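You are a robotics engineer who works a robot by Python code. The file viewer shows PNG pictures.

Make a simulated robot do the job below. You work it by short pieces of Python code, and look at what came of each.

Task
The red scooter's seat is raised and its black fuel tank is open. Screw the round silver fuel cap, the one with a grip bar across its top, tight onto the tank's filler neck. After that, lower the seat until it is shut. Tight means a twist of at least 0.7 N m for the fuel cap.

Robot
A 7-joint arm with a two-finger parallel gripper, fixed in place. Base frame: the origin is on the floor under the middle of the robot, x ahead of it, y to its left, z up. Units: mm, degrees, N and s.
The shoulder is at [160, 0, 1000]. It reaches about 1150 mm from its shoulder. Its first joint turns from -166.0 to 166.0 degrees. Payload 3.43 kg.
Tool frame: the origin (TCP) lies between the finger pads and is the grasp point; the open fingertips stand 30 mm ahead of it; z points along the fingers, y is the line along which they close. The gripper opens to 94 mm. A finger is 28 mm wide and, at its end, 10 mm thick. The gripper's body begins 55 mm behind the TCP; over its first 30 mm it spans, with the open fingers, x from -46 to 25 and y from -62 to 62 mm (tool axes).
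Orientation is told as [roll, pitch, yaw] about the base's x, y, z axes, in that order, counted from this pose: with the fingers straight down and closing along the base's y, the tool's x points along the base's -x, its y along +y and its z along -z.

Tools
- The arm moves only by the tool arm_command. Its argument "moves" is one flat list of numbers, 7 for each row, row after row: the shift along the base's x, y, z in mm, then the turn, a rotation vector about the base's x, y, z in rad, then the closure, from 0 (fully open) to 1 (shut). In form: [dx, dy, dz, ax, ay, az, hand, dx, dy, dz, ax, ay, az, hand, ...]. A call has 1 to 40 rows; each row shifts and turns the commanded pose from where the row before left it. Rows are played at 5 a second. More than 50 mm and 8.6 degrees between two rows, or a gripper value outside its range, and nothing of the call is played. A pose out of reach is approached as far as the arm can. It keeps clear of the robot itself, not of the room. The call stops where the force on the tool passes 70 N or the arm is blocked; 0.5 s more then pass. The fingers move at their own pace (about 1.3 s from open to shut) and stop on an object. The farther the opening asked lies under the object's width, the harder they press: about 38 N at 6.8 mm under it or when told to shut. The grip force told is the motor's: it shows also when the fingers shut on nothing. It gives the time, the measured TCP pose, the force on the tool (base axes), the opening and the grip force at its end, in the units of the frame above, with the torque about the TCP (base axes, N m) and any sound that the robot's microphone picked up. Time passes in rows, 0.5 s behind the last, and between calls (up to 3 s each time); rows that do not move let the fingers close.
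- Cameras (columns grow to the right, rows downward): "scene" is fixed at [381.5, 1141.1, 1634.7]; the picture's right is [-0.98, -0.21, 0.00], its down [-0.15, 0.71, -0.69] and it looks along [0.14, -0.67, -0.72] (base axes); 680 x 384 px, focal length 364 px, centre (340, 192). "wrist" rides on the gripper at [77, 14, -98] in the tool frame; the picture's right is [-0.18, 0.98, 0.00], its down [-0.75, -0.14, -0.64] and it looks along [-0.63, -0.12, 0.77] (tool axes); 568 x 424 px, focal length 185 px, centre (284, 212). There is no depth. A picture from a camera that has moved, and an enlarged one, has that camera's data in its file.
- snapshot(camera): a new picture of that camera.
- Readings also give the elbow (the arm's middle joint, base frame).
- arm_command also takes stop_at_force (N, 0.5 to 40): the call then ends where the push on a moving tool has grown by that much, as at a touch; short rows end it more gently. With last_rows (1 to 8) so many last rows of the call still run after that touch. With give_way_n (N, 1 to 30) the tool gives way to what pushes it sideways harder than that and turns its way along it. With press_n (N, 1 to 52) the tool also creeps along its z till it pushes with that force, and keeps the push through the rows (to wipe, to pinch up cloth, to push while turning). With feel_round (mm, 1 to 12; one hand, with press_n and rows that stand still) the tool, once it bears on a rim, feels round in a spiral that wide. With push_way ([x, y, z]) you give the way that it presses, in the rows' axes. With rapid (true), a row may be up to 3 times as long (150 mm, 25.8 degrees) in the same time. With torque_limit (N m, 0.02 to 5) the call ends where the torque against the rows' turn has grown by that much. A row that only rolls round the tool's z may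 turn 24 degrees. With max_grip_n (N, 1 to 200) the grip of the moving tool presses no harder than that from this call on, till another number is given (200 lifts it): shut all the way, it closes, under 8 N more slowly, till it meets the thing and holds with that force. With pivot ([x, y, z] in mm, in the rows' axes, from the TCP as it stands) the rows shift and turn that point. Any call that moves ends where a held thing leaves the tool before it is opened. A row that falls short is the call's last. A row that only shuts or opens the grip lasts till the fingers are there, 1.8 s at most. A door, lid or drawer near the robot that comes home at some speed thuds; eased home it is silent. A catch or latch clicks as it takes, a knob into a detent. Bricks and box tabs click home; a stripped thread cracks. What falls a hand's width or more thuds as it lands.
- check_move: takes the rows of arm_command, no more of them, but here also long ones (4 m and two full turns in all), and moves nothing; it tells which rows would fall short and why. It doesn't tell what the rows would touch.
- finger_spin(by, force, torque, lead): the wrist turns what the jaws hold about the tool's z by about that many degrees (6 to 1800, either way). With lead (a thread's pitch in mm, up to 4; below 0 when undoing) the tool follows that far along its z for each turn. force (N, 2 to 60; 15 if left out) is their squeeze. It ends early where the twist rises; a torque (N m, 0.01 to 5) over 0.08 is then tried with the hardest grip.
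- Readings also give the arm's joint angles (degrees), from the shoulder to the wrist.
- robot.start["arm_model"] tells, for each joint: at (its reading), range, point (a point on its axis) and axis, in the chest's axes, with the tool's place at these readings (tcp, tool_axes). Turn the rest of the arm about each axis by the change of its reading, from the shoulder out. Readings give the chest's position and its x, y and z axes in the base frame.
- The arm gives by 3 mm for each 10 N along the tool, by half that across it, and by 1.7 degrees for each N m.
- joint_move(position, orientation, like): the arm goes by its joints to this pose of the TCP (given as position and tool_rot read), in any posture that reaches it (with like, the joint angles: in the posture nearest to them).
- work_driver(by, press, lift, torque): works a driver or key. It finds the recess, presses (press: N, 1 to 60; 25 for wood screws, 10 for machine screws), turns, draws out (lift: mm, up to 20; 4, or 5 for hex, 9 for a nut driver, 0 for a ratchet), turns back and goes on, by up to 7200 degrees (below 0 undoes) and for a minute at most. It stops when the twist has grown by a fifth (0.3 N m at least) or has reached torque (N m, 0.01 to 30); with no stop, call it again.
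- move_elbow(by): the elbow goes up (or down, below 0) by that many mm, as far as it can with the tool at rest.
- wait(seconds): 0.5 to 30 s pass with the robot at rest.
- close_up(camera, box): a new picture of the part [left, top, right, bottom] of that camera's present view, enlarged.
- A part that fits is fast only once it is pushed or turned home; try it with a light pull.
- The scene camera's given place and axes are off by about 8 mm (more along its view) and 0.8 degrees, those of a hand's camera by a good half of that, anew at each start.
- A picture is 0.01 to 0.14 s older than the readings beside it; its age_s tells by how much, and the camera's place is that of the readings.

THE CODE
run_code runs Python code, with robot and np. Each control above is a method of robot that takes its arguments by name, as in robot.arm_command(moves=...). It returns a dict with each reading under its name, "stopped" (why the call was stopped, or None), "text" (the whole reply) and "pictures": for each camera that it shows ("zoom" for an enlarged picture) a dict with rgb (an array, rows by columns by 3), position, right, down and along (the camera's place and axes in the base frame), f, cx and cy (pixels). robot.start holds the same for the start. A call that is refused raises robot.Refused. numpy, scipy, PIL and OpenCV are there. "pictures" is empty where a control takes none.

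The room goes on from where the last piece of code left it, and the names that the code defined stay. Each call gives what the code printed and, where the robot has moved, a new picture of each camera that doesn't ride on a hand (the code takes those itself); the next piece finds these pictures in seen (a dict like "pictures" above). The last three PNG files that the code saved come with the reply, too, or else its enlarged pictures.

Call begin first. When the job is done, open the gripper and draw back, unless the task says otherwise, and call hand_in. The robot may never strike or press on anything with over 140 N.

Request:
begin()

```text
The code runs in /workdir/runs/start0.
t: 0.0
position: [197.2, 588.2, 1290.4]
tool_rot: [0.0, -0.1, 0.1]
wrist_force: [-0.3, 1.5, 0.3]
moment: [0.02, -0.03, 0.0]
finger_gap: 94.1
finger_force: 0.1
joint angles: [-86.3, 12.1, 0.1, 81.1, 0.0, 86.8, 86.4]
elbow: [167.3, 144.8, 1477.6]
chest position: [159.7, -0.1, 998.3]
chest axes: [[1.0, 0.0, -0.0003], [0.0, 1.0, -0.0001], [0.0003, 0.0001, 1.0]]
at 0 s; pictures: scene
```

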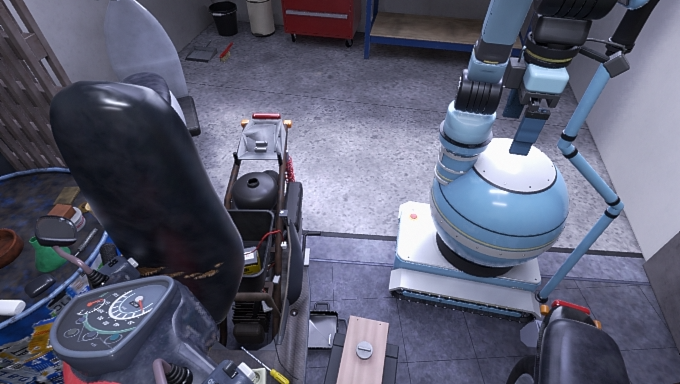

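```python
print(robot.start.keys())
print(robot.start['arm_model'])
p=robot.start['pictures']
for k,v in p.items():
    print(k,{a:b for a,b in v.items() if a!='rgb'})
from PIL import Image
def save(pic,name,s=1):
    im=Image.fromarray(np.array(pic['rgb']).astype(np.uint8))
    if s!=1: im=im.resize((int(im.width*s),int(im.height*s)),Image.LANCZOS)
    im.save(name)
r=robot.snapshot(camera='wrist'); print(r['text']); save(r['pictures']['wrist'],'w.png',2)
r=robot.close_up(camera='scene',box=[200,100,330,240]); print(r['text']);save(r['pictures']['zoom'],'z1.png')
r=robot.close_up(camera='scene',box=[300,290,420,384]); print(r['text']);save(r['pictures']['zoom'],'z2.png')
```

```text
dict_keys(['stopped', 'text', 't', 'position', 'tool_rot', 'wrist_force', 'moment', 'finger_gap', 'finger_force', 'joint angles', 'elbow', 'chest position', 'chest axes', 'pictures', 'arm_model'])
{'at': [-86.33, 12.1, 0.11, 81.09, -0.03, 86.81, 86.44], 'range': [[-164.0, 164.0], [-84.0, 118.0], [-147.0, 147.0], [2.0, 147.0], [-164.0, 164.0], [-115.0, 115.0], [-172.0, 172.0]], 'point': [[-0.3, -0.1, -158.5], [-0.3, -0.1, 1.5], [1.7, 31.2, 147.7], [8.8, 146.0, 479.7], [17.8, 289.2, 514.6], [36.4, 588.6, 497.9], [36.4, 588.6, 427.9]], 'axis': [[0.0003, 0.0001, -1.0], [-0.998, 0.064, -0.0003], [0.0131, 0.2091, 0.9778], [-0.9981, 0.0621, 0.0001], [0.062, 0.9965, -0.0556], [-0.9981, 0.0621, -0.0004], [0.0004, 0.0001, -1.0]], 'slides': [False, False, False, False, False, False, False], 'tcp': [36.5, 588.6, 292.9], 'tool_axes': [[-1.0, 0.0001, -0.0004], [0.0001, 1.0, 0.0001], [0.0004, 0.0001, -1.0]]}
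scene {'position': array([ 381.5, 1141.1, 1634.7]), 'right': array([-0.9785, -0.206 ,  0.    ]), 'down': array([-0.1494,  0.7095, -0.6887]), 'along': array([ 0.1419, -0.674 , -0.725 ]), 'f': 363.9, 'cx': 340.0, 'cy': 192.0, 'age_s': 0.076}
wrist {'position': array([ 120.4,  603.9, 1387.8]), 'right': array([ 1.845e-01,  9.828e-01, -4.000e-04]), 'down': array([ 0.754 , -0.1412,  0.6416]), 'along': array([ 0.6305, -0.1187, -0.7671]), 'f': 184.7, 'cx': 284.0, 'cy': 212.0, 'age_s': 0.095}
taken
2.74 times; it has an f, cx and cy of its own
4.09 times; it has an f, cx and cy of its own
at 0 s; pictures: w.png, z1.png, z2.png
```

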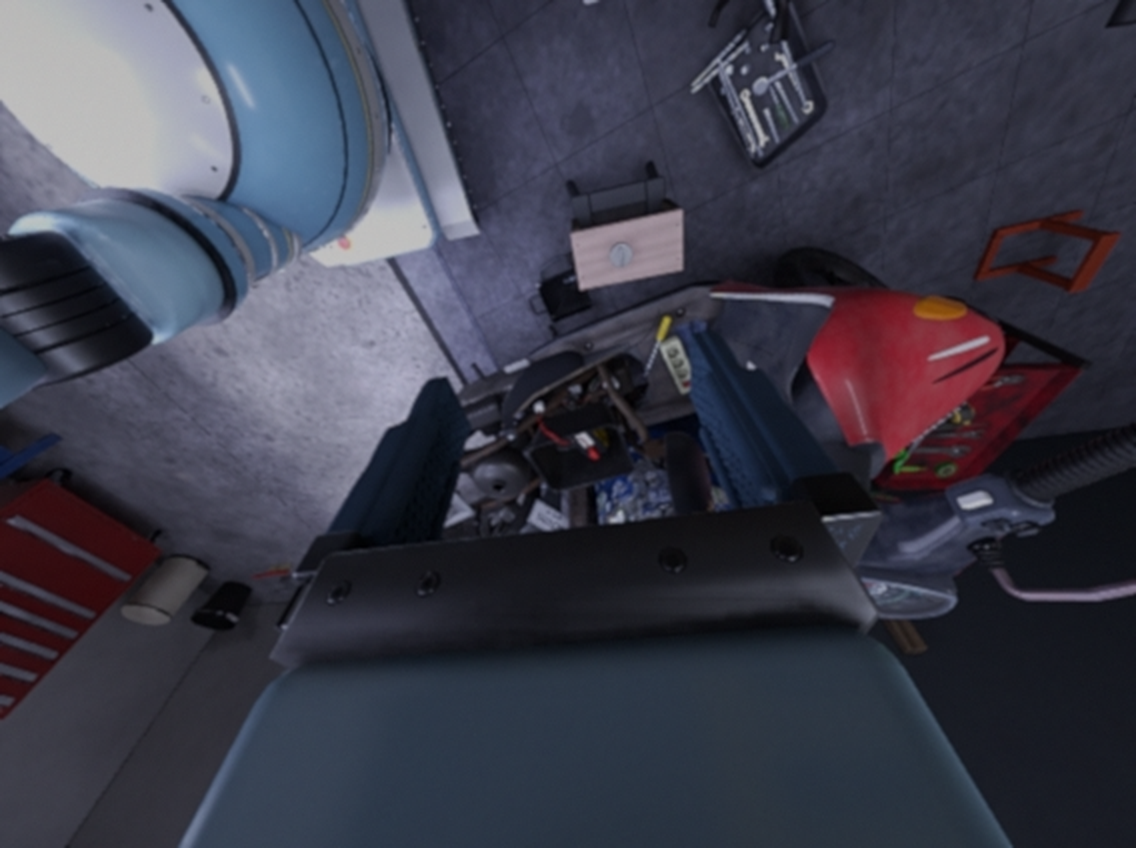

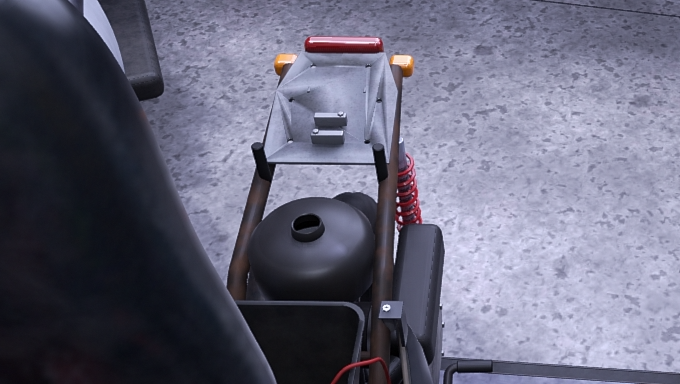

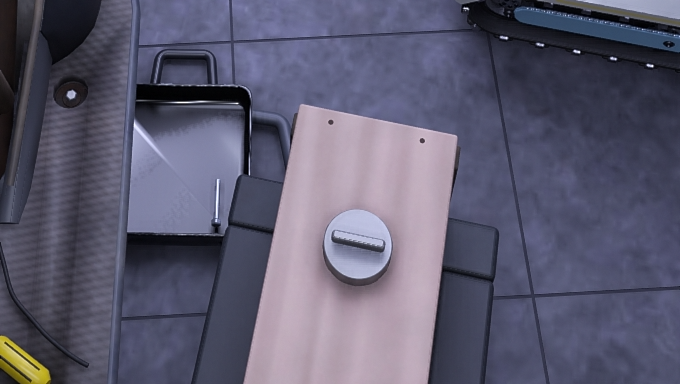

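```python
from scipy.spatial.transform import Rotation as Rot
def ray(pic,u,v):
    d=np.array(pic['along'])+np.array(pic['right'])*(u-pic['cx'])/pic['f']+np.array(pic['down'])*(v-pic['cy'])/pic['f']
    return np.array(pic['position'],float),d/np.linalg.norm(d)
def tri(rays):
    A=np.zeros((3,3));b=np.zeros(3)
    for o,d in rays:
        M=np.eye(3)-np.outer(d,d);A+=M;b+=M@o
    x=np.linalg.solve(A,b)
    return x,[np.linalg.norm(np.cross(x-o,d)) for o,d in rays]
def proj(pic,P):
    q=np.array(P)-pic['position'];z=q@pic['along']
    return pic['cx']+pic['f']*(q@pic['right'])/z,pic['cy']+pic['f']*(q@pic['down'])/z
def onz(pic,u,v,z):
    o,d=ray(pic,u,v);return o+d*(z-o[2])/d[2]
S0=robot.start['pictures']['scene'];W0=robot.start['pictures']['wrist']
print('cap',tri([ray(S0,364.5,349),ray(W0,310,127.5)]))
print('neck',tri([ray(S0,253,182.5),ray(W0,249.5,242.5)]))
r=robot.close_up(camera='wrist',box=[220,170,380,280]);save(r['pictures']['zoom'],'z1.png',1.5);print({a:b for a,b in r['pictures']['zoom'].items() if a!='rgb'},r['pictures']['zoom']['rgb'].shape)
r=robot.close_up(camera='scene',box=[20,50,340,384]);save(r['pictures']['zoom'],'z2.png',2)
save(S0,'s.png',2)
```

```text
cap (array([399.94102921, 683.67558857, 418.93932006]), [np.float64(5.62347444262725), np.float64(5.623474442627296)])
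neck (array([908.25541958, 249.42811219, 660.29114471]), [np.float64(4.234118934128064), np.float64(4.234118934128121)])
{'position': array([ 120.4,  603.9, 1387.8]), 'right': array([ 1.845e-01,  9.828e-01, -4.000e-04]), 'down': array([ 0.754 , -0.1412,  0.6416]), 'along': array([ 0.6305, -0.1187, -0.7671]), 'f': 655.7, 'cx': 227.2, 'cy': 165.8, 'age_s': 0.095} (424, 568, 3)
at 0 s; pictures: z1.png, z2.png, s.png
```

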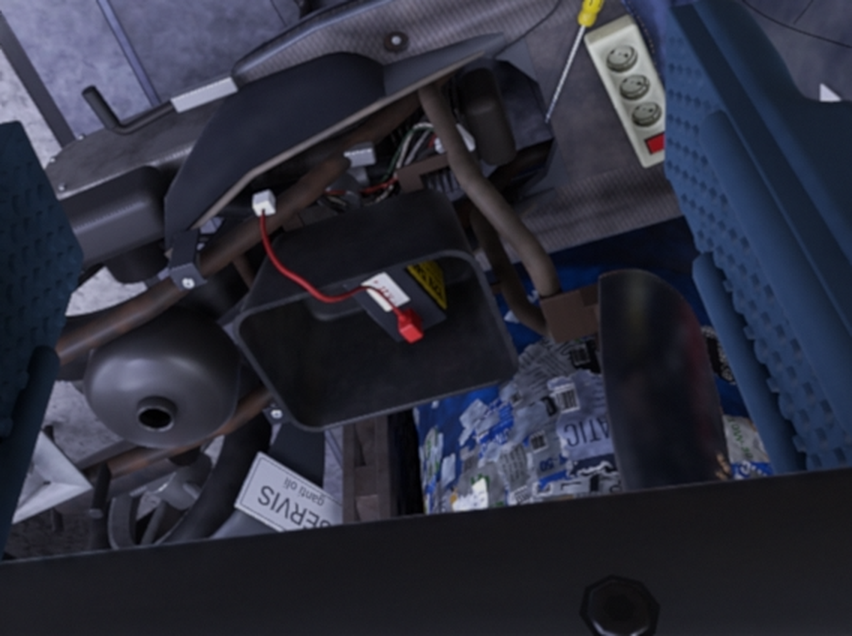

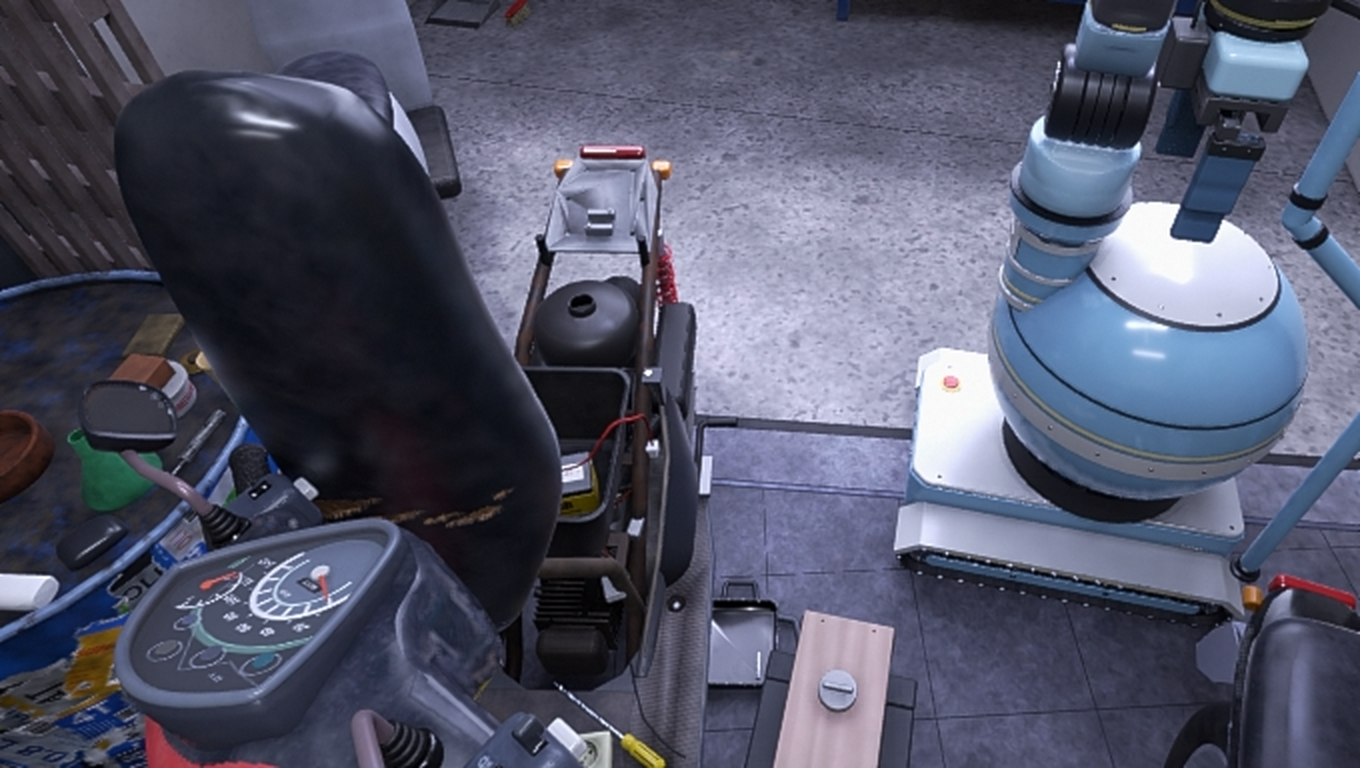

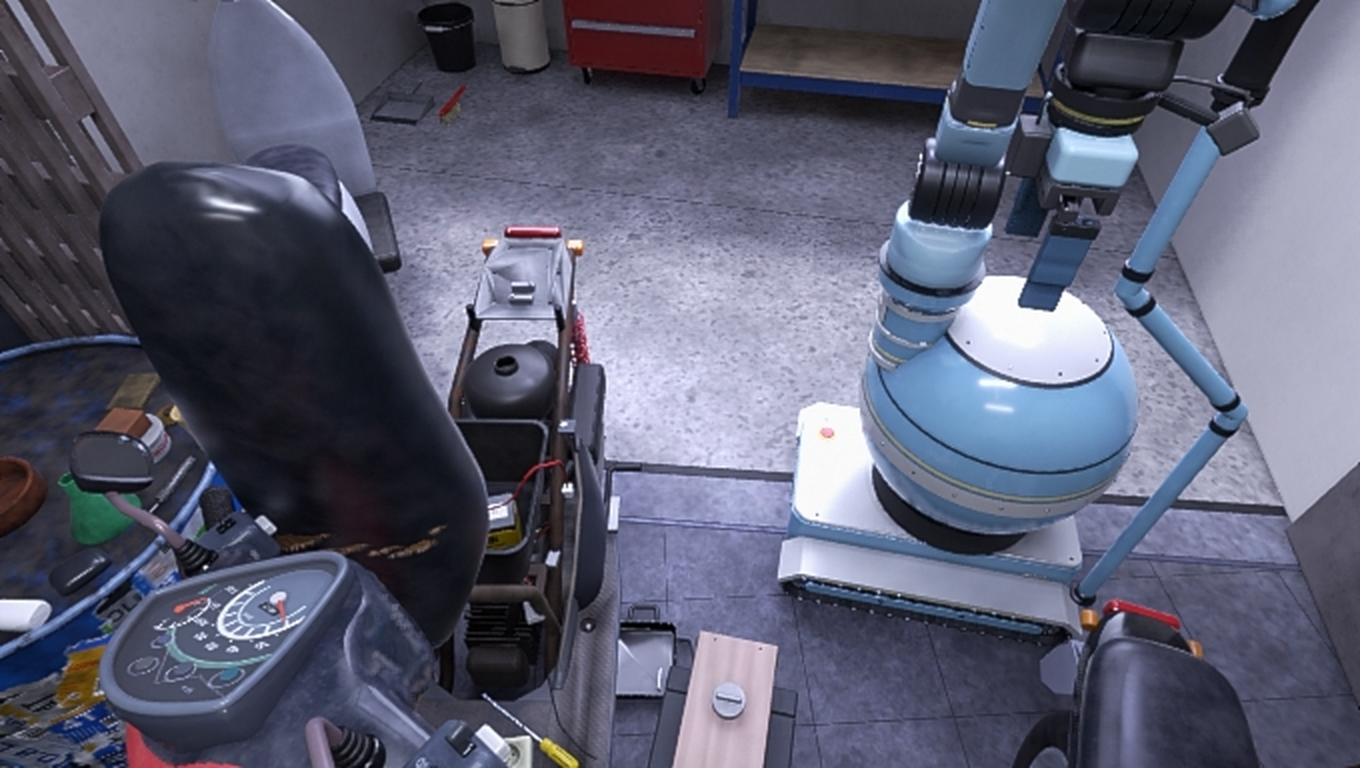

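```python
R0=np.diag([-1.,1,-1])
def Rof(rpy): return Rot.from_euler('xyz',rpy,degrees=True).as_matrix()@R0
def rpyof(R): return Rot.from_matrix(R@R0.T).as_euler('xyz',degrees=True)
st={'last':robot.start,'hand':0.0}
def show(r):
    print({k:r.get(k) for k in ['t','position','tool_rot','wrist_force','moment','finger_gap','finger_force','joint angles','elbow','stopped']})
    for l in r['text'].split('\n'):
        if not any(l.startswith(k) for k in ['t:','position','tool_rot','wrist_force','moment','finger_gap','finger_force','joint angles','elbow','chest']): print('  >',l)
def pose():
    r=st['last'];return np.array(r['position'],float),Rof(r['tool_rot'])
def rows_to(P,R=None,hand=None,step=35,astep=6,frm=None,n=None):
    p,Rc=frm if frm else pose()
    if R is None:R=Rc
    if hand is None:hand=st['hand']
    d=np.array(P,float)-p;rv=Rot.from_matrix(R@Rc.T).as_rotvec()
    if n is None:n=max(1,int(np.ceil(max(np.linalg.norm(d)/step,np.degrees(np.linalg.norm(rv))/astep))))
    return [list(d/n)+list(rv/n)+[hand]]*n
def cmd(rows,quiet=False,**k):
    r=robot.arm_command(moves=[float(x) for row in rows for x in row],**k)
    st['last']=r;st['hand']=rows[-1][6]
    if not quiet:show(r)
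    return r
def go(P,rpy=None,hand=None,step=35,astep=6,quiet=False,**k):
    rows=rows_to(P,None if rpy is None else Rof(rpy),hand,step,astep)
    while len(rows)>40:
        r=cmd(rows[:40],True,**k);rows=rows[40:]
        if r['stopped']:show(r);return r
    return cmd(rows,quiet,**k)
def chk(P,rpy=None):
    rows=rows_to(P,None if rpy is None else Rof(rpy),n=1)
    print(robot.check_move(moves=[float(x) for row in rows for x in row])['text'])
def snap(name='w.png',s=2,cam='wrist'):
    p=robot.snapshot(camera=cam)['pictures'][cam]
    if name:save(p,name,s)
    return p
def zoom(box,name='z.png',s=1.5,cam='wrist'):
    p=robot.close_up(camera=cam,box=[float(b) for b in box])['pictures']['zoom']
    if name:save(p,name,s)
    return p
chk([600,250,1100],[0,0,0])
r=go([600,250,1100],[0,0,0])
print(r['pictures'].keys())
W1=snap()
```

```text
every row is in reach
{'t': 4.3, 'position': [598.5, 252.1, 1099.0], 'tool_rot': [0.0, -0.1, 0.1], 'wrist_force': [-0.7, 0.2, 0.9], 'moment': [0.0, -0.01, 0.01], 'finger_gap': 94.1, 'finger_force': 0.1, 'joint angles': [-53.7, 7.5, -26.1, 113.1, 3.8, 60.2, 26.0], 'elbow': [236.9, 73.6, 1489.1], 'stopped': None}
  > joints allow a turn about the tool's z of: [150.0, -200.0]
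dict_keys([])
at 4 s; pictures: scene, w.png
```

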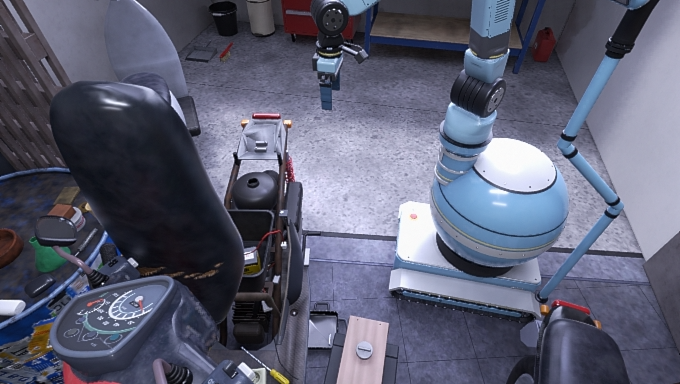

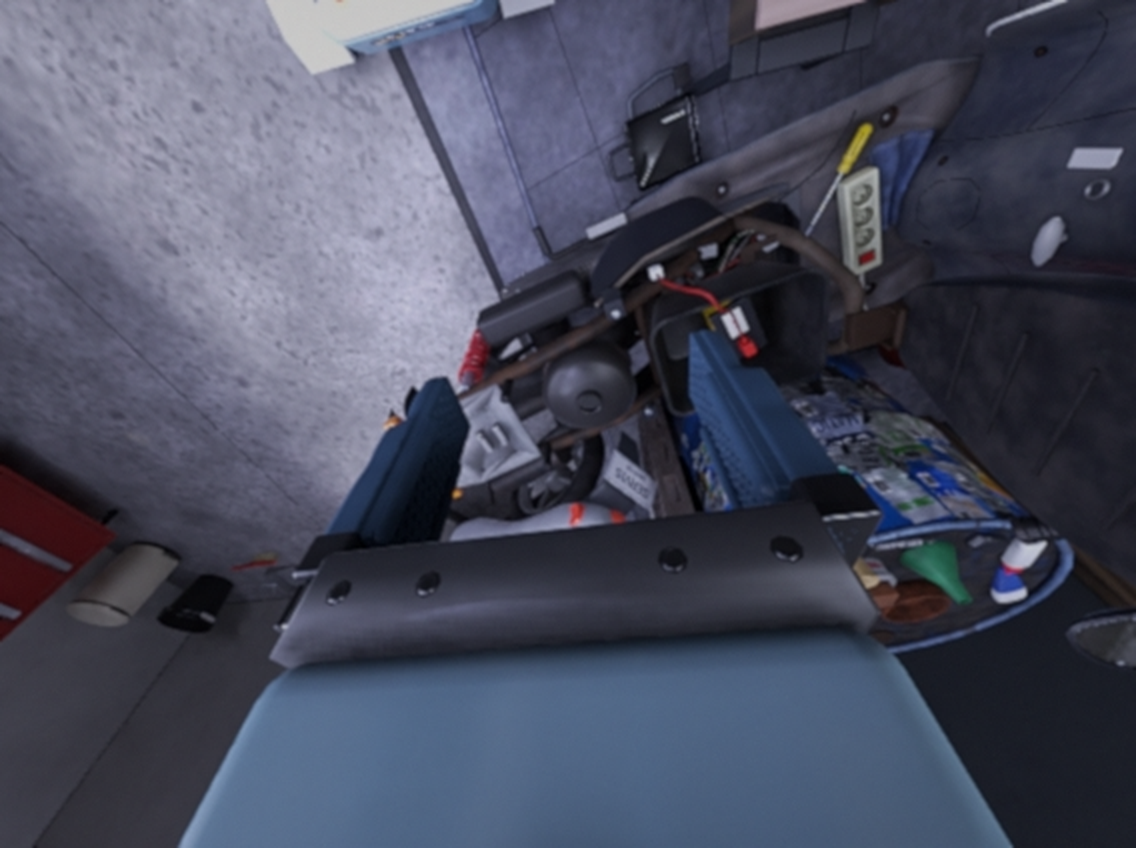

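```python
chk([600,250,1100],[0,-45,50])
r=go([600,250,1100],[0,-45,50])
W2=snap()
```

```text
every row is in reach
{'t': 7.3, 'position': [600.4, 249.3, 1102.3], 'tool_rot': [0.0, -44.6, 49.8], 'wrist_force': [0.1, 0.9, 1.0], 'moment': [0.03, 0.02, 0.01], 'finger_gap': 94.1, 'finger_force': 0.1, 'joint angles': [-64.2, -5.4, -40.2, 134.0, 59.5, 17.6, -79.5], 'elbow': [180.5, -26.5, 1498.6], 'stopped': None}
  > joints allow a turn about the tool's z of: [250.0, -220.0]
at 7 s; pictures: scene, w.png
```

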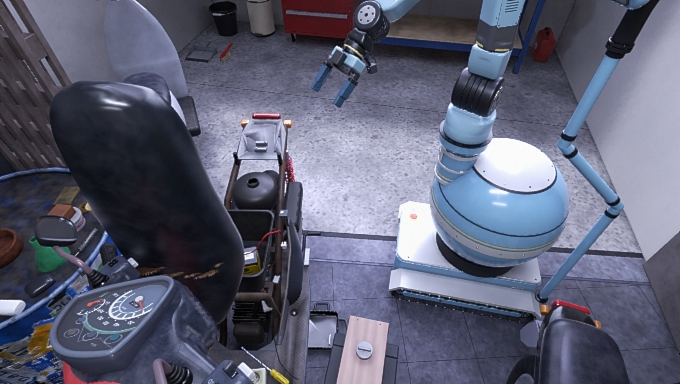

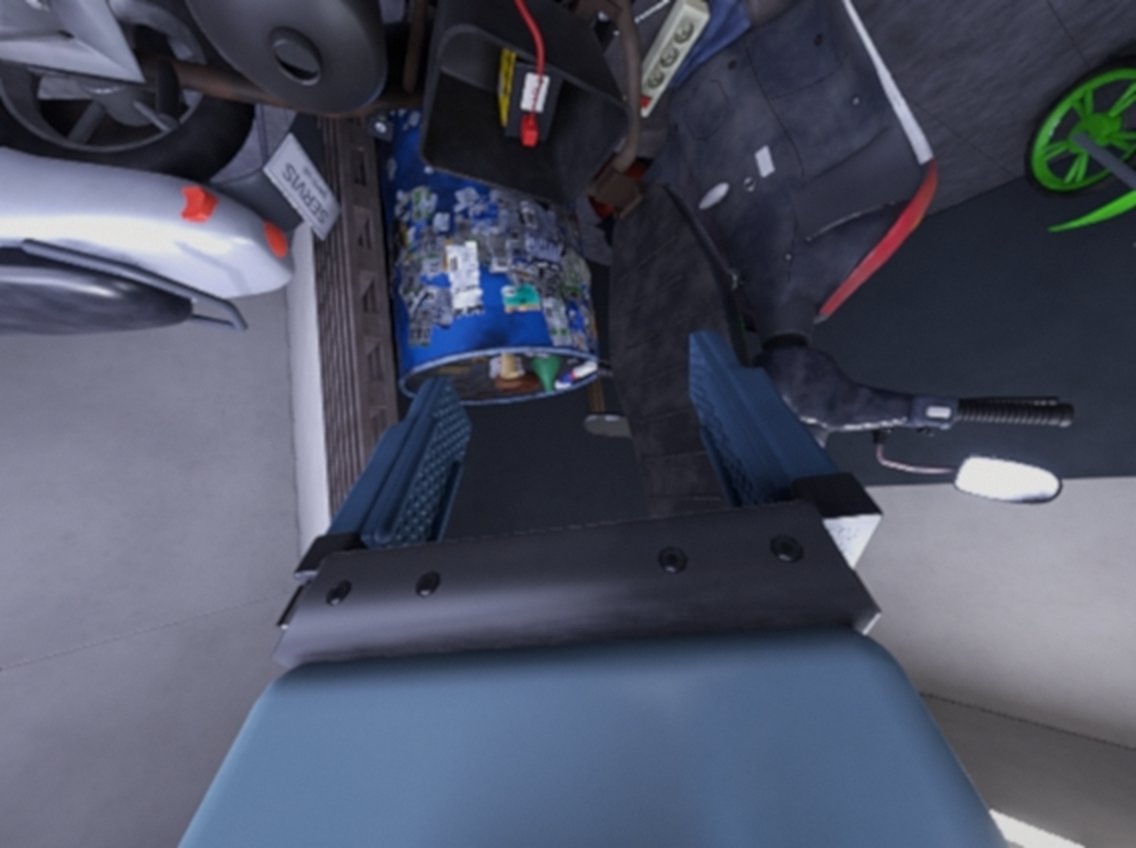

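```python
print('hinge',tri([ray(W1,875/2,328/2),ray(W2,617/2,190/2),ray(W0,220+575/1.5/3.55,165.3+313/1.5/3.55)]))
print('neck',tri([ray(W1,590/2,402/2),ray(W2,297/2,60/2),ray(W0,249.5,242.5)]))
r=go([700,250,1000],[0,0,0],quiet=True)
r=go([880,250,830],[0,0,0])
W3=snap()
u,v=proj(W3,[908,249,660]);print(u,v)
Z3=zoom([u-48,v-36,u+48,v+36])
```

```text
hinge (array([881.02502744, 715.66706915, 625.26031515]), [np.float64(1.2837734562847372), np.float64(1.4268117629470318), np.float64(0.34528352124316175)])
neck (array([940.84620946, 231.84984015, 635.38242789]), [np.float64(3.131949298078628), np.float64(2.535998766786614), np.float64(1.334855989748903)])
{'t': 12.5, 'position': [881.2, 249.0, 829.2], 'tool_rot': [-0.2, -0.2, 0.3], 'wrist_force': [0.3, 0.7, 0.1], 'moment': [0.02, 0.01, -0.01], 'finger_gap': 94.1, 'finger_force': 0.1, 'joint angles': [-40.1, 53.9, -34.9, 82.9, 34.5, 54.0, -4.5], 'elbow': [498.3, 253.8, 1267.0], 'stopped': None}
  > joints allow a turn about the tool's z of: [190.0, -230.0]
288.2000515716811 149.18002160316215
at 13 s; pictures: scene, w.png, z.png
```

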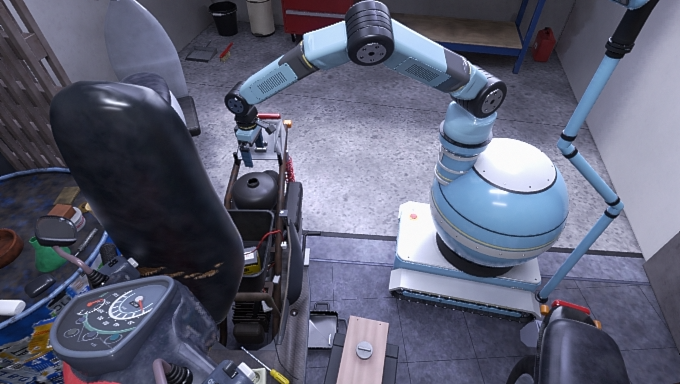

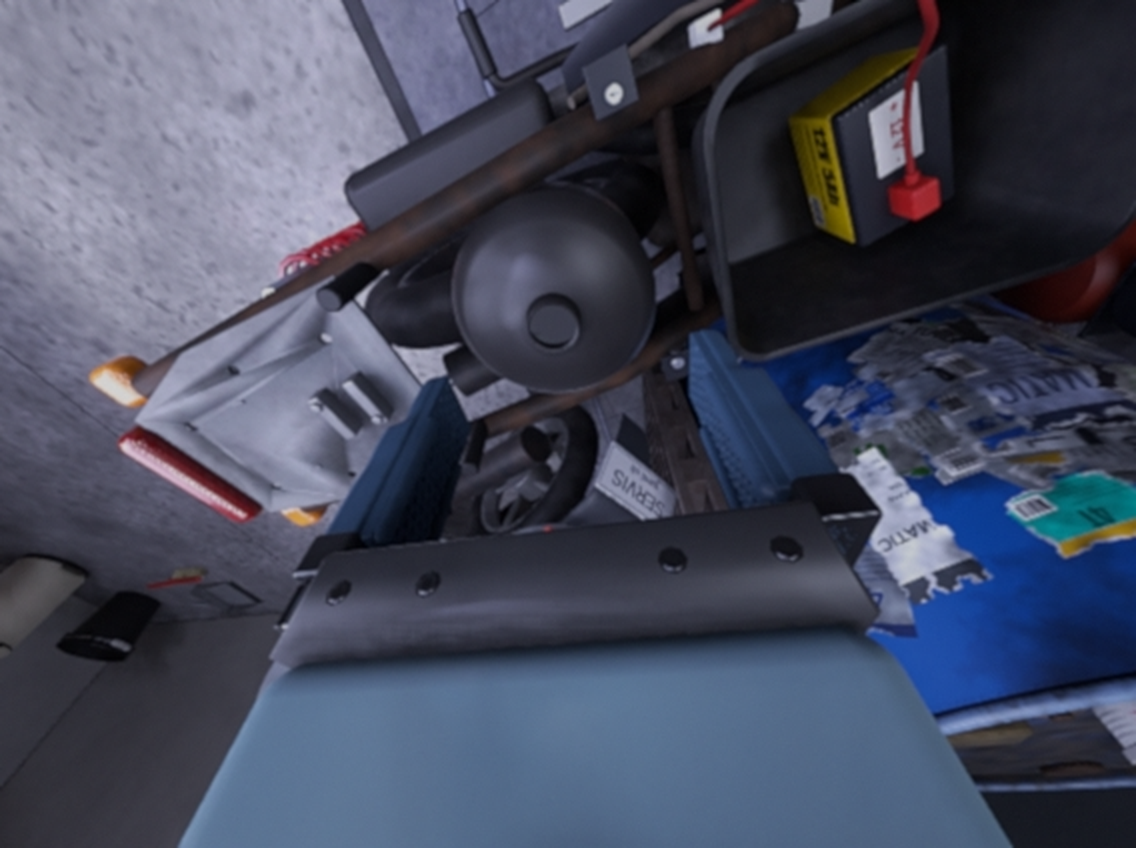

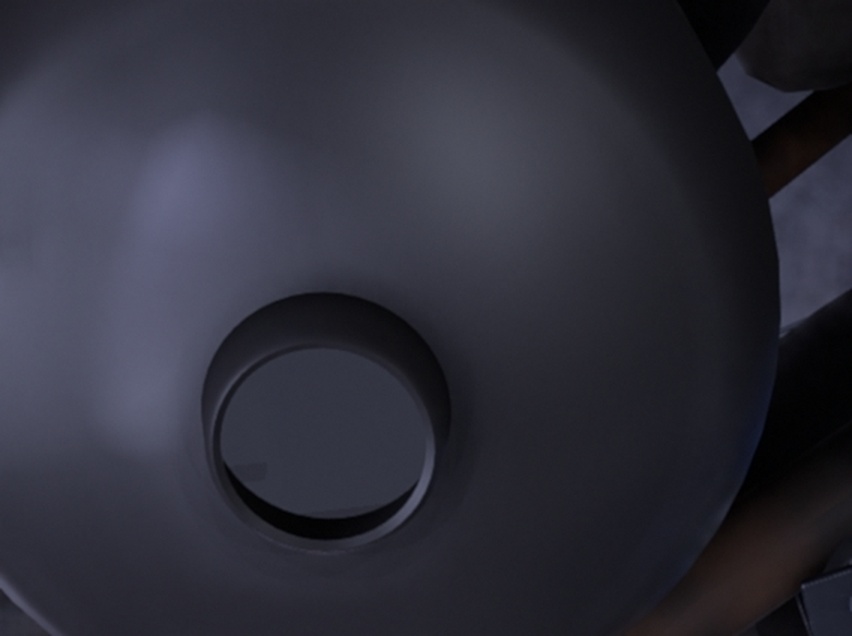

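```python
N0,e=tri([ray(W1,590/2,402/2),ray(W2,297/2,60/2),ray(Z3,323/1.5,443/1.5)]);print(N0,e)
print('post',tri([ray(W3,330/2,298/2),ray(S0,200+ (378-340+178.1)/2.74,100+147/2.74)]))
NV=[Z3]
for i,(yaw) in enumerate([0,60,-60]):
    r=go([930,235,790],[0,0,yaw],quiet=True);robot.wait(seconds=0.5);print(r['position'],r['tool_rot'],r['joint angles'],r['stopped'])
    W=snap(None);u,v=proj(W,N0)
    NV.append(zoom([u-47,v-35,u+47,v+35],f'z{i}.png'))
```

```text
[928.15366196 229.38609916 652.53160194] [np.float64(2.484377332293128), np.float64(1.2579410889749427), np.float64(3.1318512251534703)]
post (array([878.30622286,  51.44429466, 636.24566528]), [np.float64(5.064923628440754), np.float64(5.064923628440915)])
[929.4, 234.7, 791.2] [0.2, 0.2, -0.1] [-35.6, 60.6, -34.4, 73.7, 36.4, 56.7, -5.0] None
[930.0, 232.5, 789.6] [-0.2, -0.3, 60.1] [-28.7, 57.5, -21.3, 73.9, 22.8, 52.2, -57.4] None
[930.6, 235.2, 790.3] [-0.3, 0.4, -60.4] [-40.4, 64.4, -44.9, 73.3, 47.0, 61.3, 50.0] None
at 22 s; pictures: scene, z0.png, z1.png, z2.png
```

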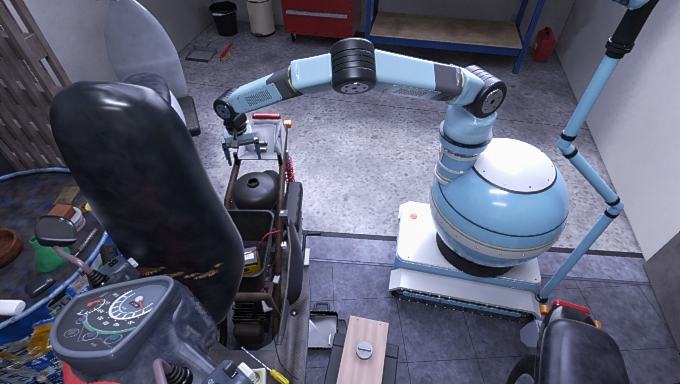

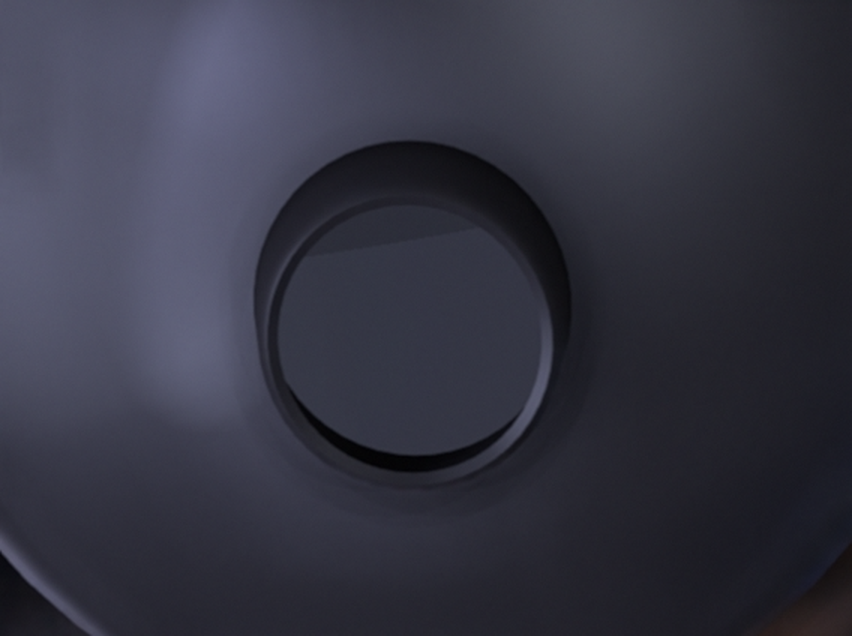

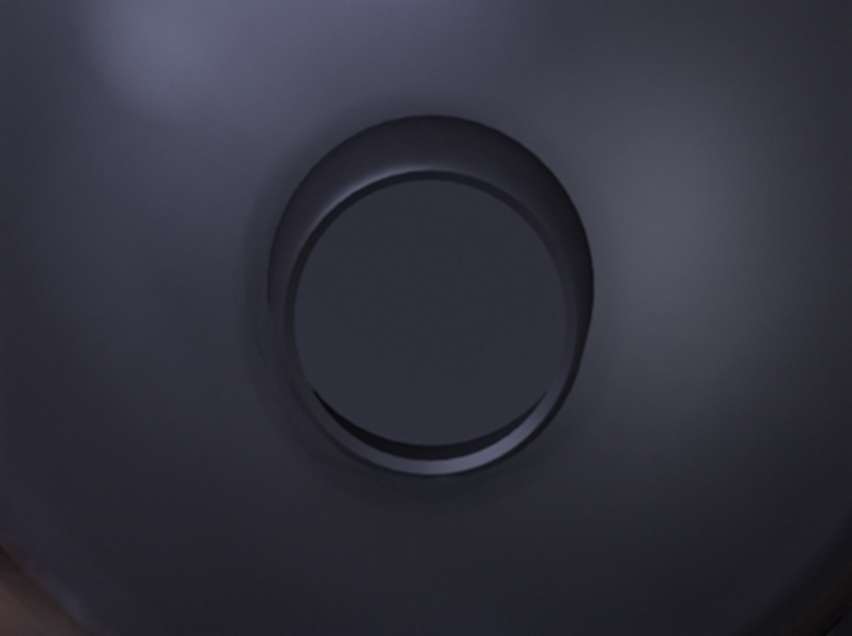

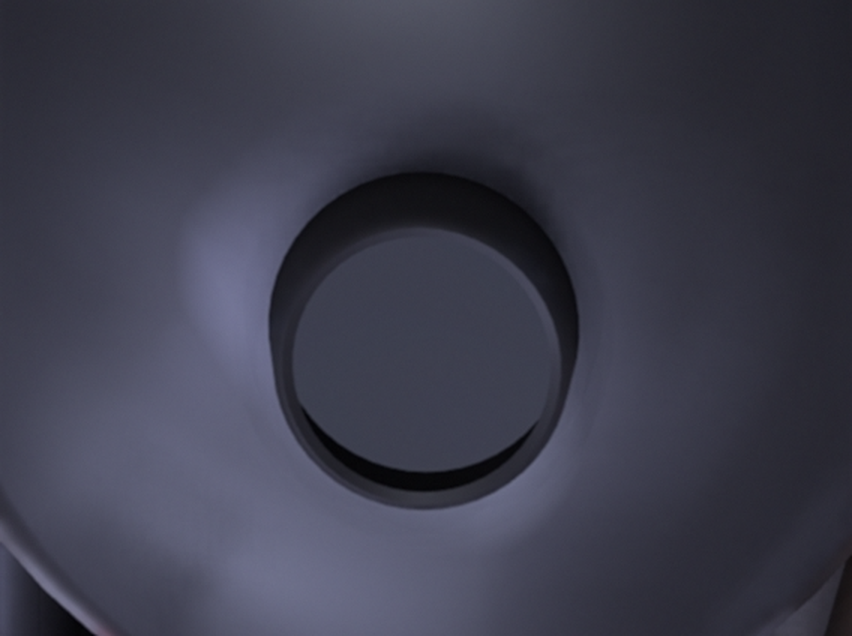

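```python
import cv2
for i,(P,yaw) in enumerate([([930,235,790],-120),([930,235,790],120)]):
    chk(P,[0,0,yaw])
    if yaw==120: go(P,[0,0,0],quiet=True,astep=8)
    r=go(P,[0,0,yaw],quiet=True,astep=8);robot.wait(seconds=0.5);print(r['position'],r['tool_rot'],r['joint angles'],r['stopped'])
    W=snap(None);u,v=proj(W,N0)
    NV.append(zoom([u-47,v-35,u+47,v+35],None))
def enh(p,g=2.2):
    a=np.array(p['rgb']).astype(float);a=cv2.GaussianBlur(a,(0,0),0.8)
    return np.clip(a*g,0,255).astype(np.uint8)
im=np.vstack([np.hstack([enh(p) for p in NV[:3]]),np.hstack([enh(p) for p in NV[3:6]])])
Image.fromarray(im).save('m.png')
```

```text
every row is in reach
[928.7, 235.7, 789.2] [0.1, -0.3, -120.0] [-44.7, 68.7, -54.8, 73.7, 56.4, 65.5, 105.3] None
would fall short: row 1 (row 1: joint 7 at its end (1 is at the shoulder); short by 1.0 mm and 45.0 degrees; another posture of the arm reaches the last pose)
[930.9, 234.0, 792.7] [0.3, -0.1, 119.9] [-21.3, 56.1, -7.9, 73.3, 8.5, 51.4, -108.4] None
at 32 s; pictures: scene, m.png
```

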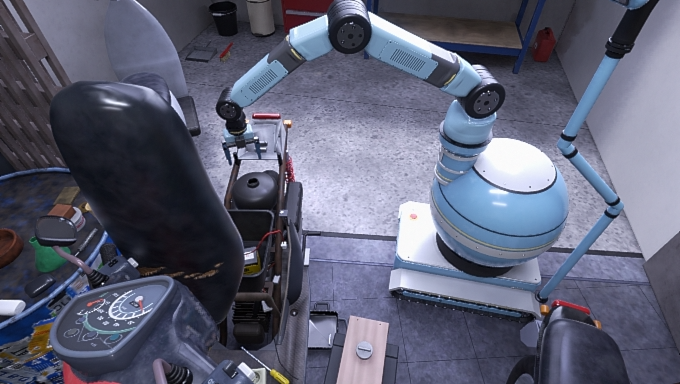

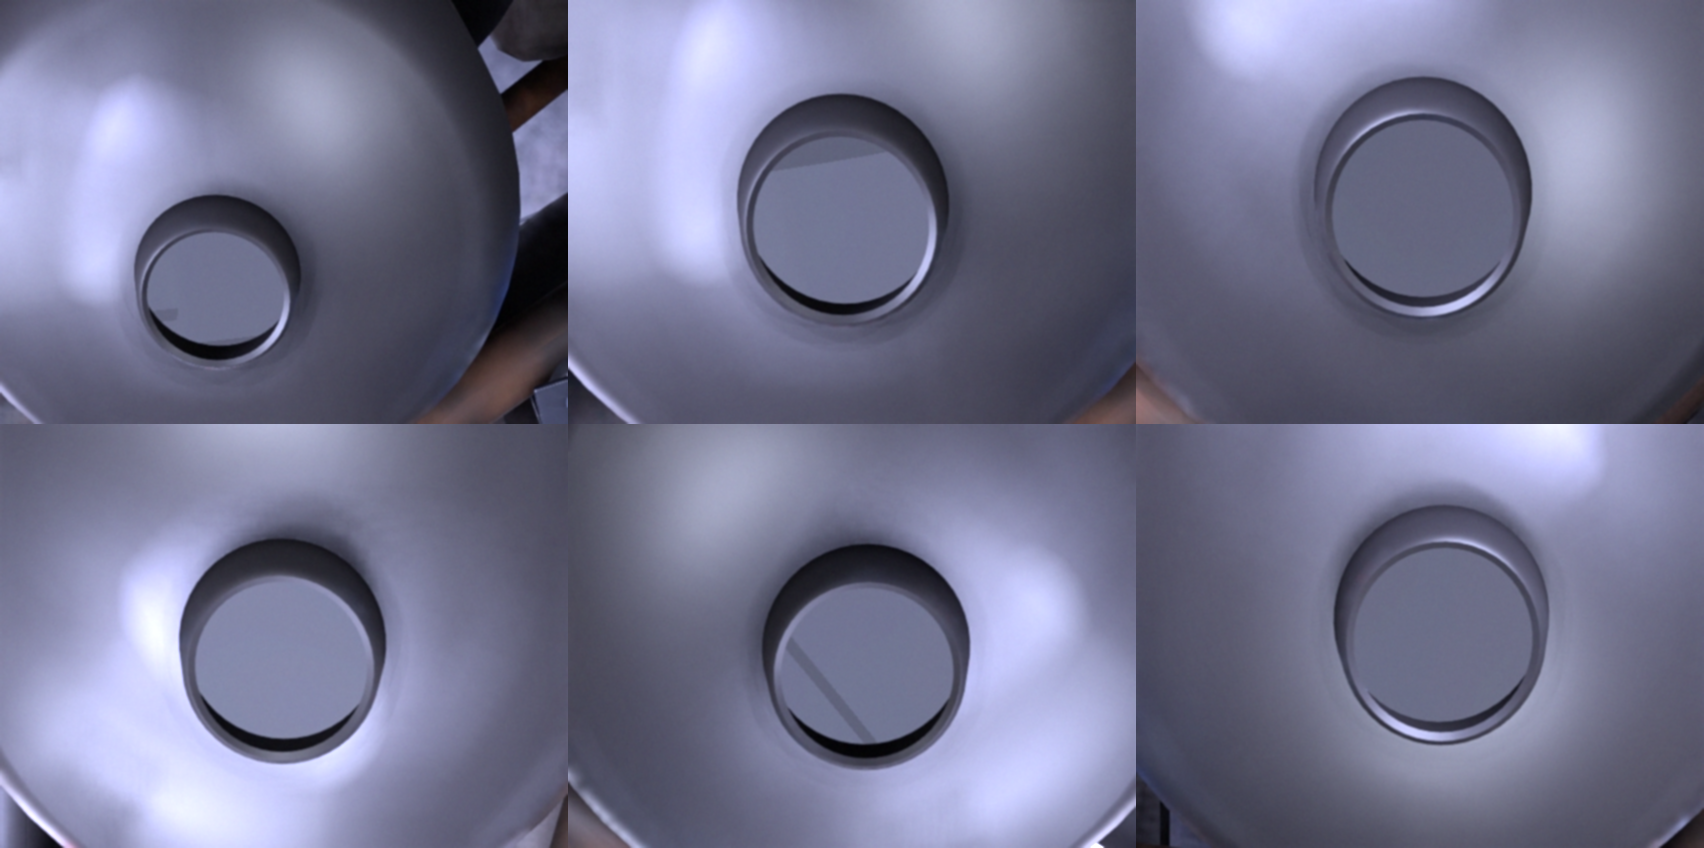

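```python
from scipy.optimize import least_squares
ext=[(147,285,232,360),(185,361,137,314),(196,377,120,307),(195,367,157,327),(214,384,163,334),(217,396,124,308)]
def cor(pic,c):
    # c: 3 shift (cam axes), 3 rot (cam axes, deg)
    B=np.array([pic['right'],pic['down'],pic['along']]).T
    B2=B@Rot.from_rotvec(np.radians(c[3:6])).as_matrix()
    q=dict(pic);q['position']=np.array(pic['position'])+B@c[:3];q['right'],q['down'],q['along']=B2.T
    return q
def circ(C,r,n=(0,0,1),m=180):
    n=np.array(n,float);n/=np.linalg.norm(n);a=np.cross(n,[1,0,0]);a/=np.linalg.norm(a);b=np.cross(n,a)
    t=np.linspace(0,2*np.pi,m,endpoint=False)
    return np.array(C)+r*(np.outer(np.cos(t),a)+np.outer(np.sin(t),b))
def res(x,free=True):
    out=[]
    for p,e in zip(NV,ext):
        q=cor(p,x[6:12]);u,v=proj(q,circ(x[:3],x[3],(x[4],x[5],1)))
        du,dv=(u.min()+u.max()-e[0]-e[1])/2,(v.min()+v.max()-e[2]-e[3])/2
        out+=[du/3,dv/3,(np.ptp(u)-e[1]+e[0])/1.2,(np.ptp(v)-e[3]+e[2])/1.2]
    for p,uv in [(W1,(295,201)),(W2,(148.5,30))]:
        u,v=proj(cor(p,x[6:12]),x[:3]);out+=[(u-uv[0])/1,(v-uv[1])/1]
    out+=list(x[6:9]/3)+list(x[9:12]/0.35)
    return np.array(out)
s=least_squares(res,np.r_[N0,18,0,0,np.zeros(6)]);print(s.x.round(3));print(s.fun.round(1))
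print(np.sqrt(np.diag(np.linalg.inv(s.jac.T@s.jac))).round(3))
CC=s.x[6:12].copy();NECK=s.x[:3].copy()
```

```text
[ 9.26513e+02  2.25540e+02  6.49010e+02  1.87050e+01  1.10000e-02
  6.00000e-03 -1.06900e+00 -4.55200e+00 -3.37600e+00  2.50000e-02
 -1.68000e-01 -6.70000e-02]
[ 0.2 -0.1 -0.5 -0.4  0.4  0.1 -0.3  0.3  0.3 -0.9 -0.2 -0.3 -0.3  0.5
 -0.1 -0.  -0.3 -0.3  1.9 -0.3 -0.2 -0.1 -0.2 -0.  -0.6  1.2 -0.1  0.2
 -0.4 -1.5 -1.1  0.1 -0.5 -0.2]
[0.282 0.32  4.865 0.33  0.013 0.012 1.018 1.435 2.055 0.262 0.225 0.248]
at 32 s; pictures: none, as the robot has not moved
```

```python
r=go([880,235,900],[0,0,60],quiet=True)
r=go([620,350,950],[0,0,0],quiet=True)
r=go([400,620,850],[0,0,0],quiet=True);print(r['position'],r['stopped'])
chk([400,680,420],[0,0,0])
r=go([380,660,680],[0,0,0])
W4=snap()
u,v=proj(cor(W4,CC),[400,684,419]);print(u,v)
Z4=zoom([u-47,v-35,u+47,v+35])
```

```text
[402.4, 619.1, 850.6] None
every row is in reach
{'t': 41.5, 'position': [376.2, 657.9, 681.0], 'tool_rot': [0.0, 0.3, 0.2], 'wrist_force': [-0.3, -0.3, -0.9], 'moment': [0.01, -0.01, -0.01], 'finger_gap': 94.1, 'finger_force': 0.0, 'joint angles': [-90.6, 59.2, -27.3, 94.4, 41.3, 37.0, 40.5], 'elbow': [176.8, 450.7, 1218.7], 'stopped': None}
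  > joints allow a turn about the tool's z of: [150.0, -290.0]
301.0699002080071 129.5121676924099
at 41 s; pictures: scene, w.png, z.png
```

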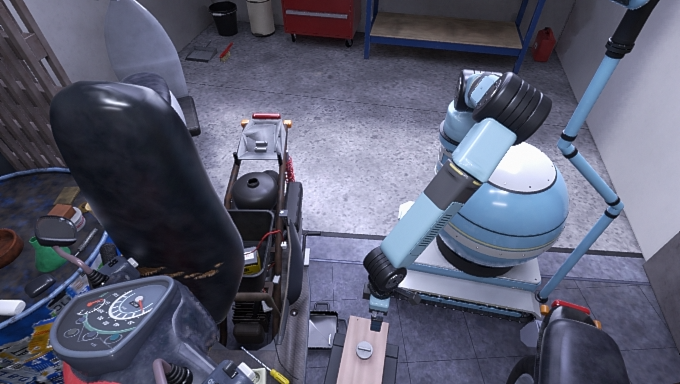

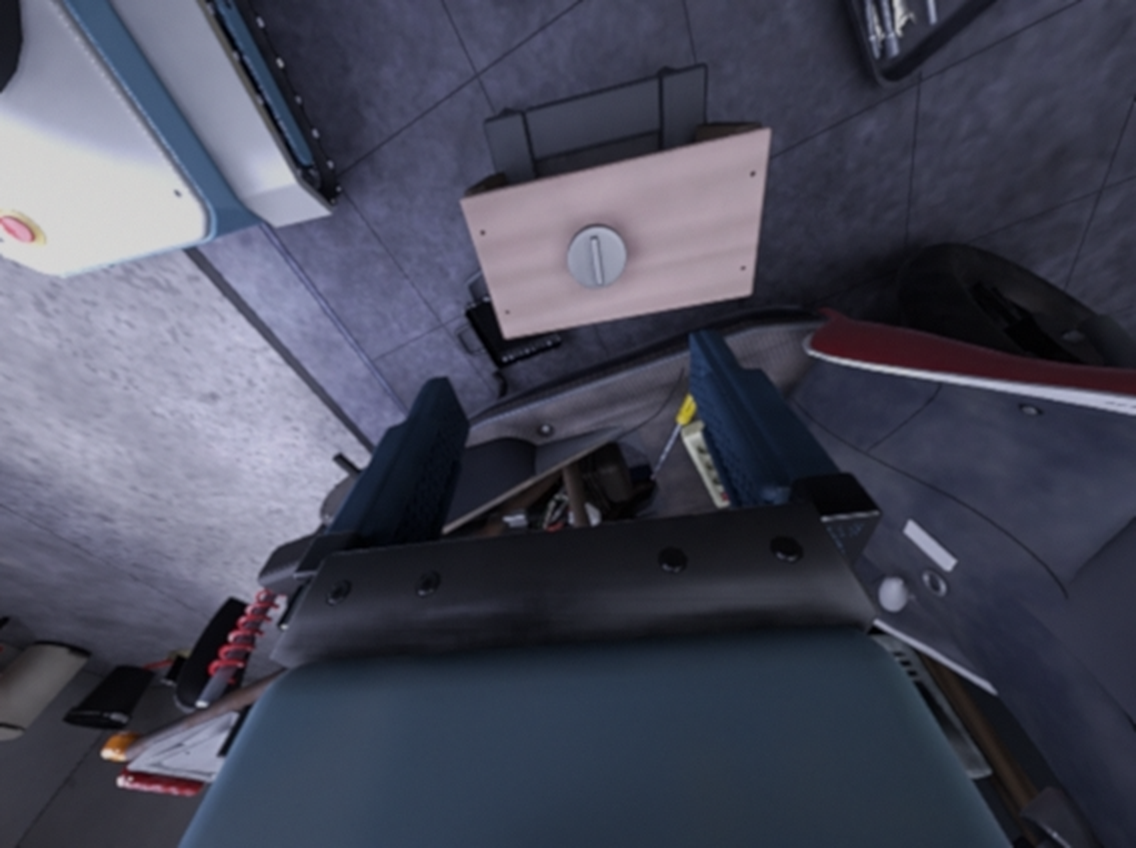

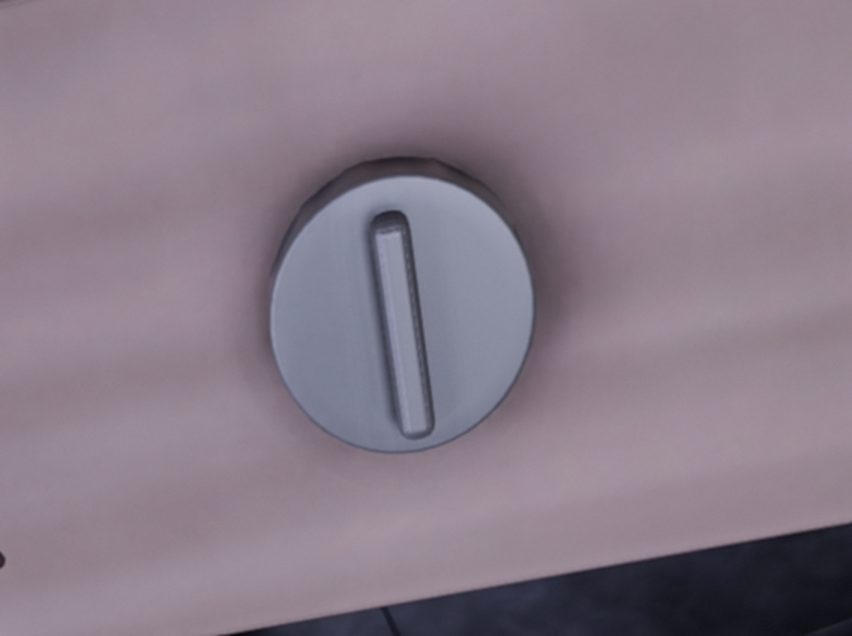

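```python
CV=[Z4]
C0,e=tri([ray(cor(Z4,CC),402/1.5,314/1.5),ray(cor(W0,CC),310,127.5),ray(S0,364.5,349)]);print(C0,e)
for i,(P,yaw) in enumerate([([290,680,560],0),([400,680,540],0),([400,680,540],90),([400,590,540],90)]):
    r=go(P,[0,0,yaw],quiet=True,astep=8);st['last']=robot.wait(seconds=0.5);print(r['position'],r['tool_rot'],r['joint angles'],r['stopped'])
    W=snap(None);u,v=proj(cor(W,CC),C0)
    CV.append(zoom([u-47,v-35,u+47,v+35],None))
im=np.vstack([np.hstack([enh(p,1.2) for p in CV[1:3]]),np.hstack([enh(p,1.2) for p in CV[3:5]])])
Image.fromarray(im).save('m.png')
```

```text
[399.21899075 680.25838145 408.43297089] [np.float64(2.2100138752279035), np.float64(2.5654259670711292), np.float64(4.662688849531892)]
[293.9, 683.0, 559.5] [0.0, -0.3, -0.3] [-95.0, 70.4, -23.3, 88.6, 45.7, 30.9, 45.8] None
[399.6, 679.8, 539.1] [-0.1, -0.2, 0.1] [-85.7, 74.0, -23.3, 82.5, 43.9, 32.8, 39.9] None
[400.2, 680.4, 541.3] [0.0, 0.1, 89.9] [-74.5, 71.0, -5.9, 82.5, 12.2, 27.3, -28.2] None
[398.3, 591.0, 537.8] [0.0, 0.2, 89.9] [-70.6, 67.0, -3.4, 97.0, 11.1, 16.5, -31.3] None
at 51 s; pictures: scene, m.png
```

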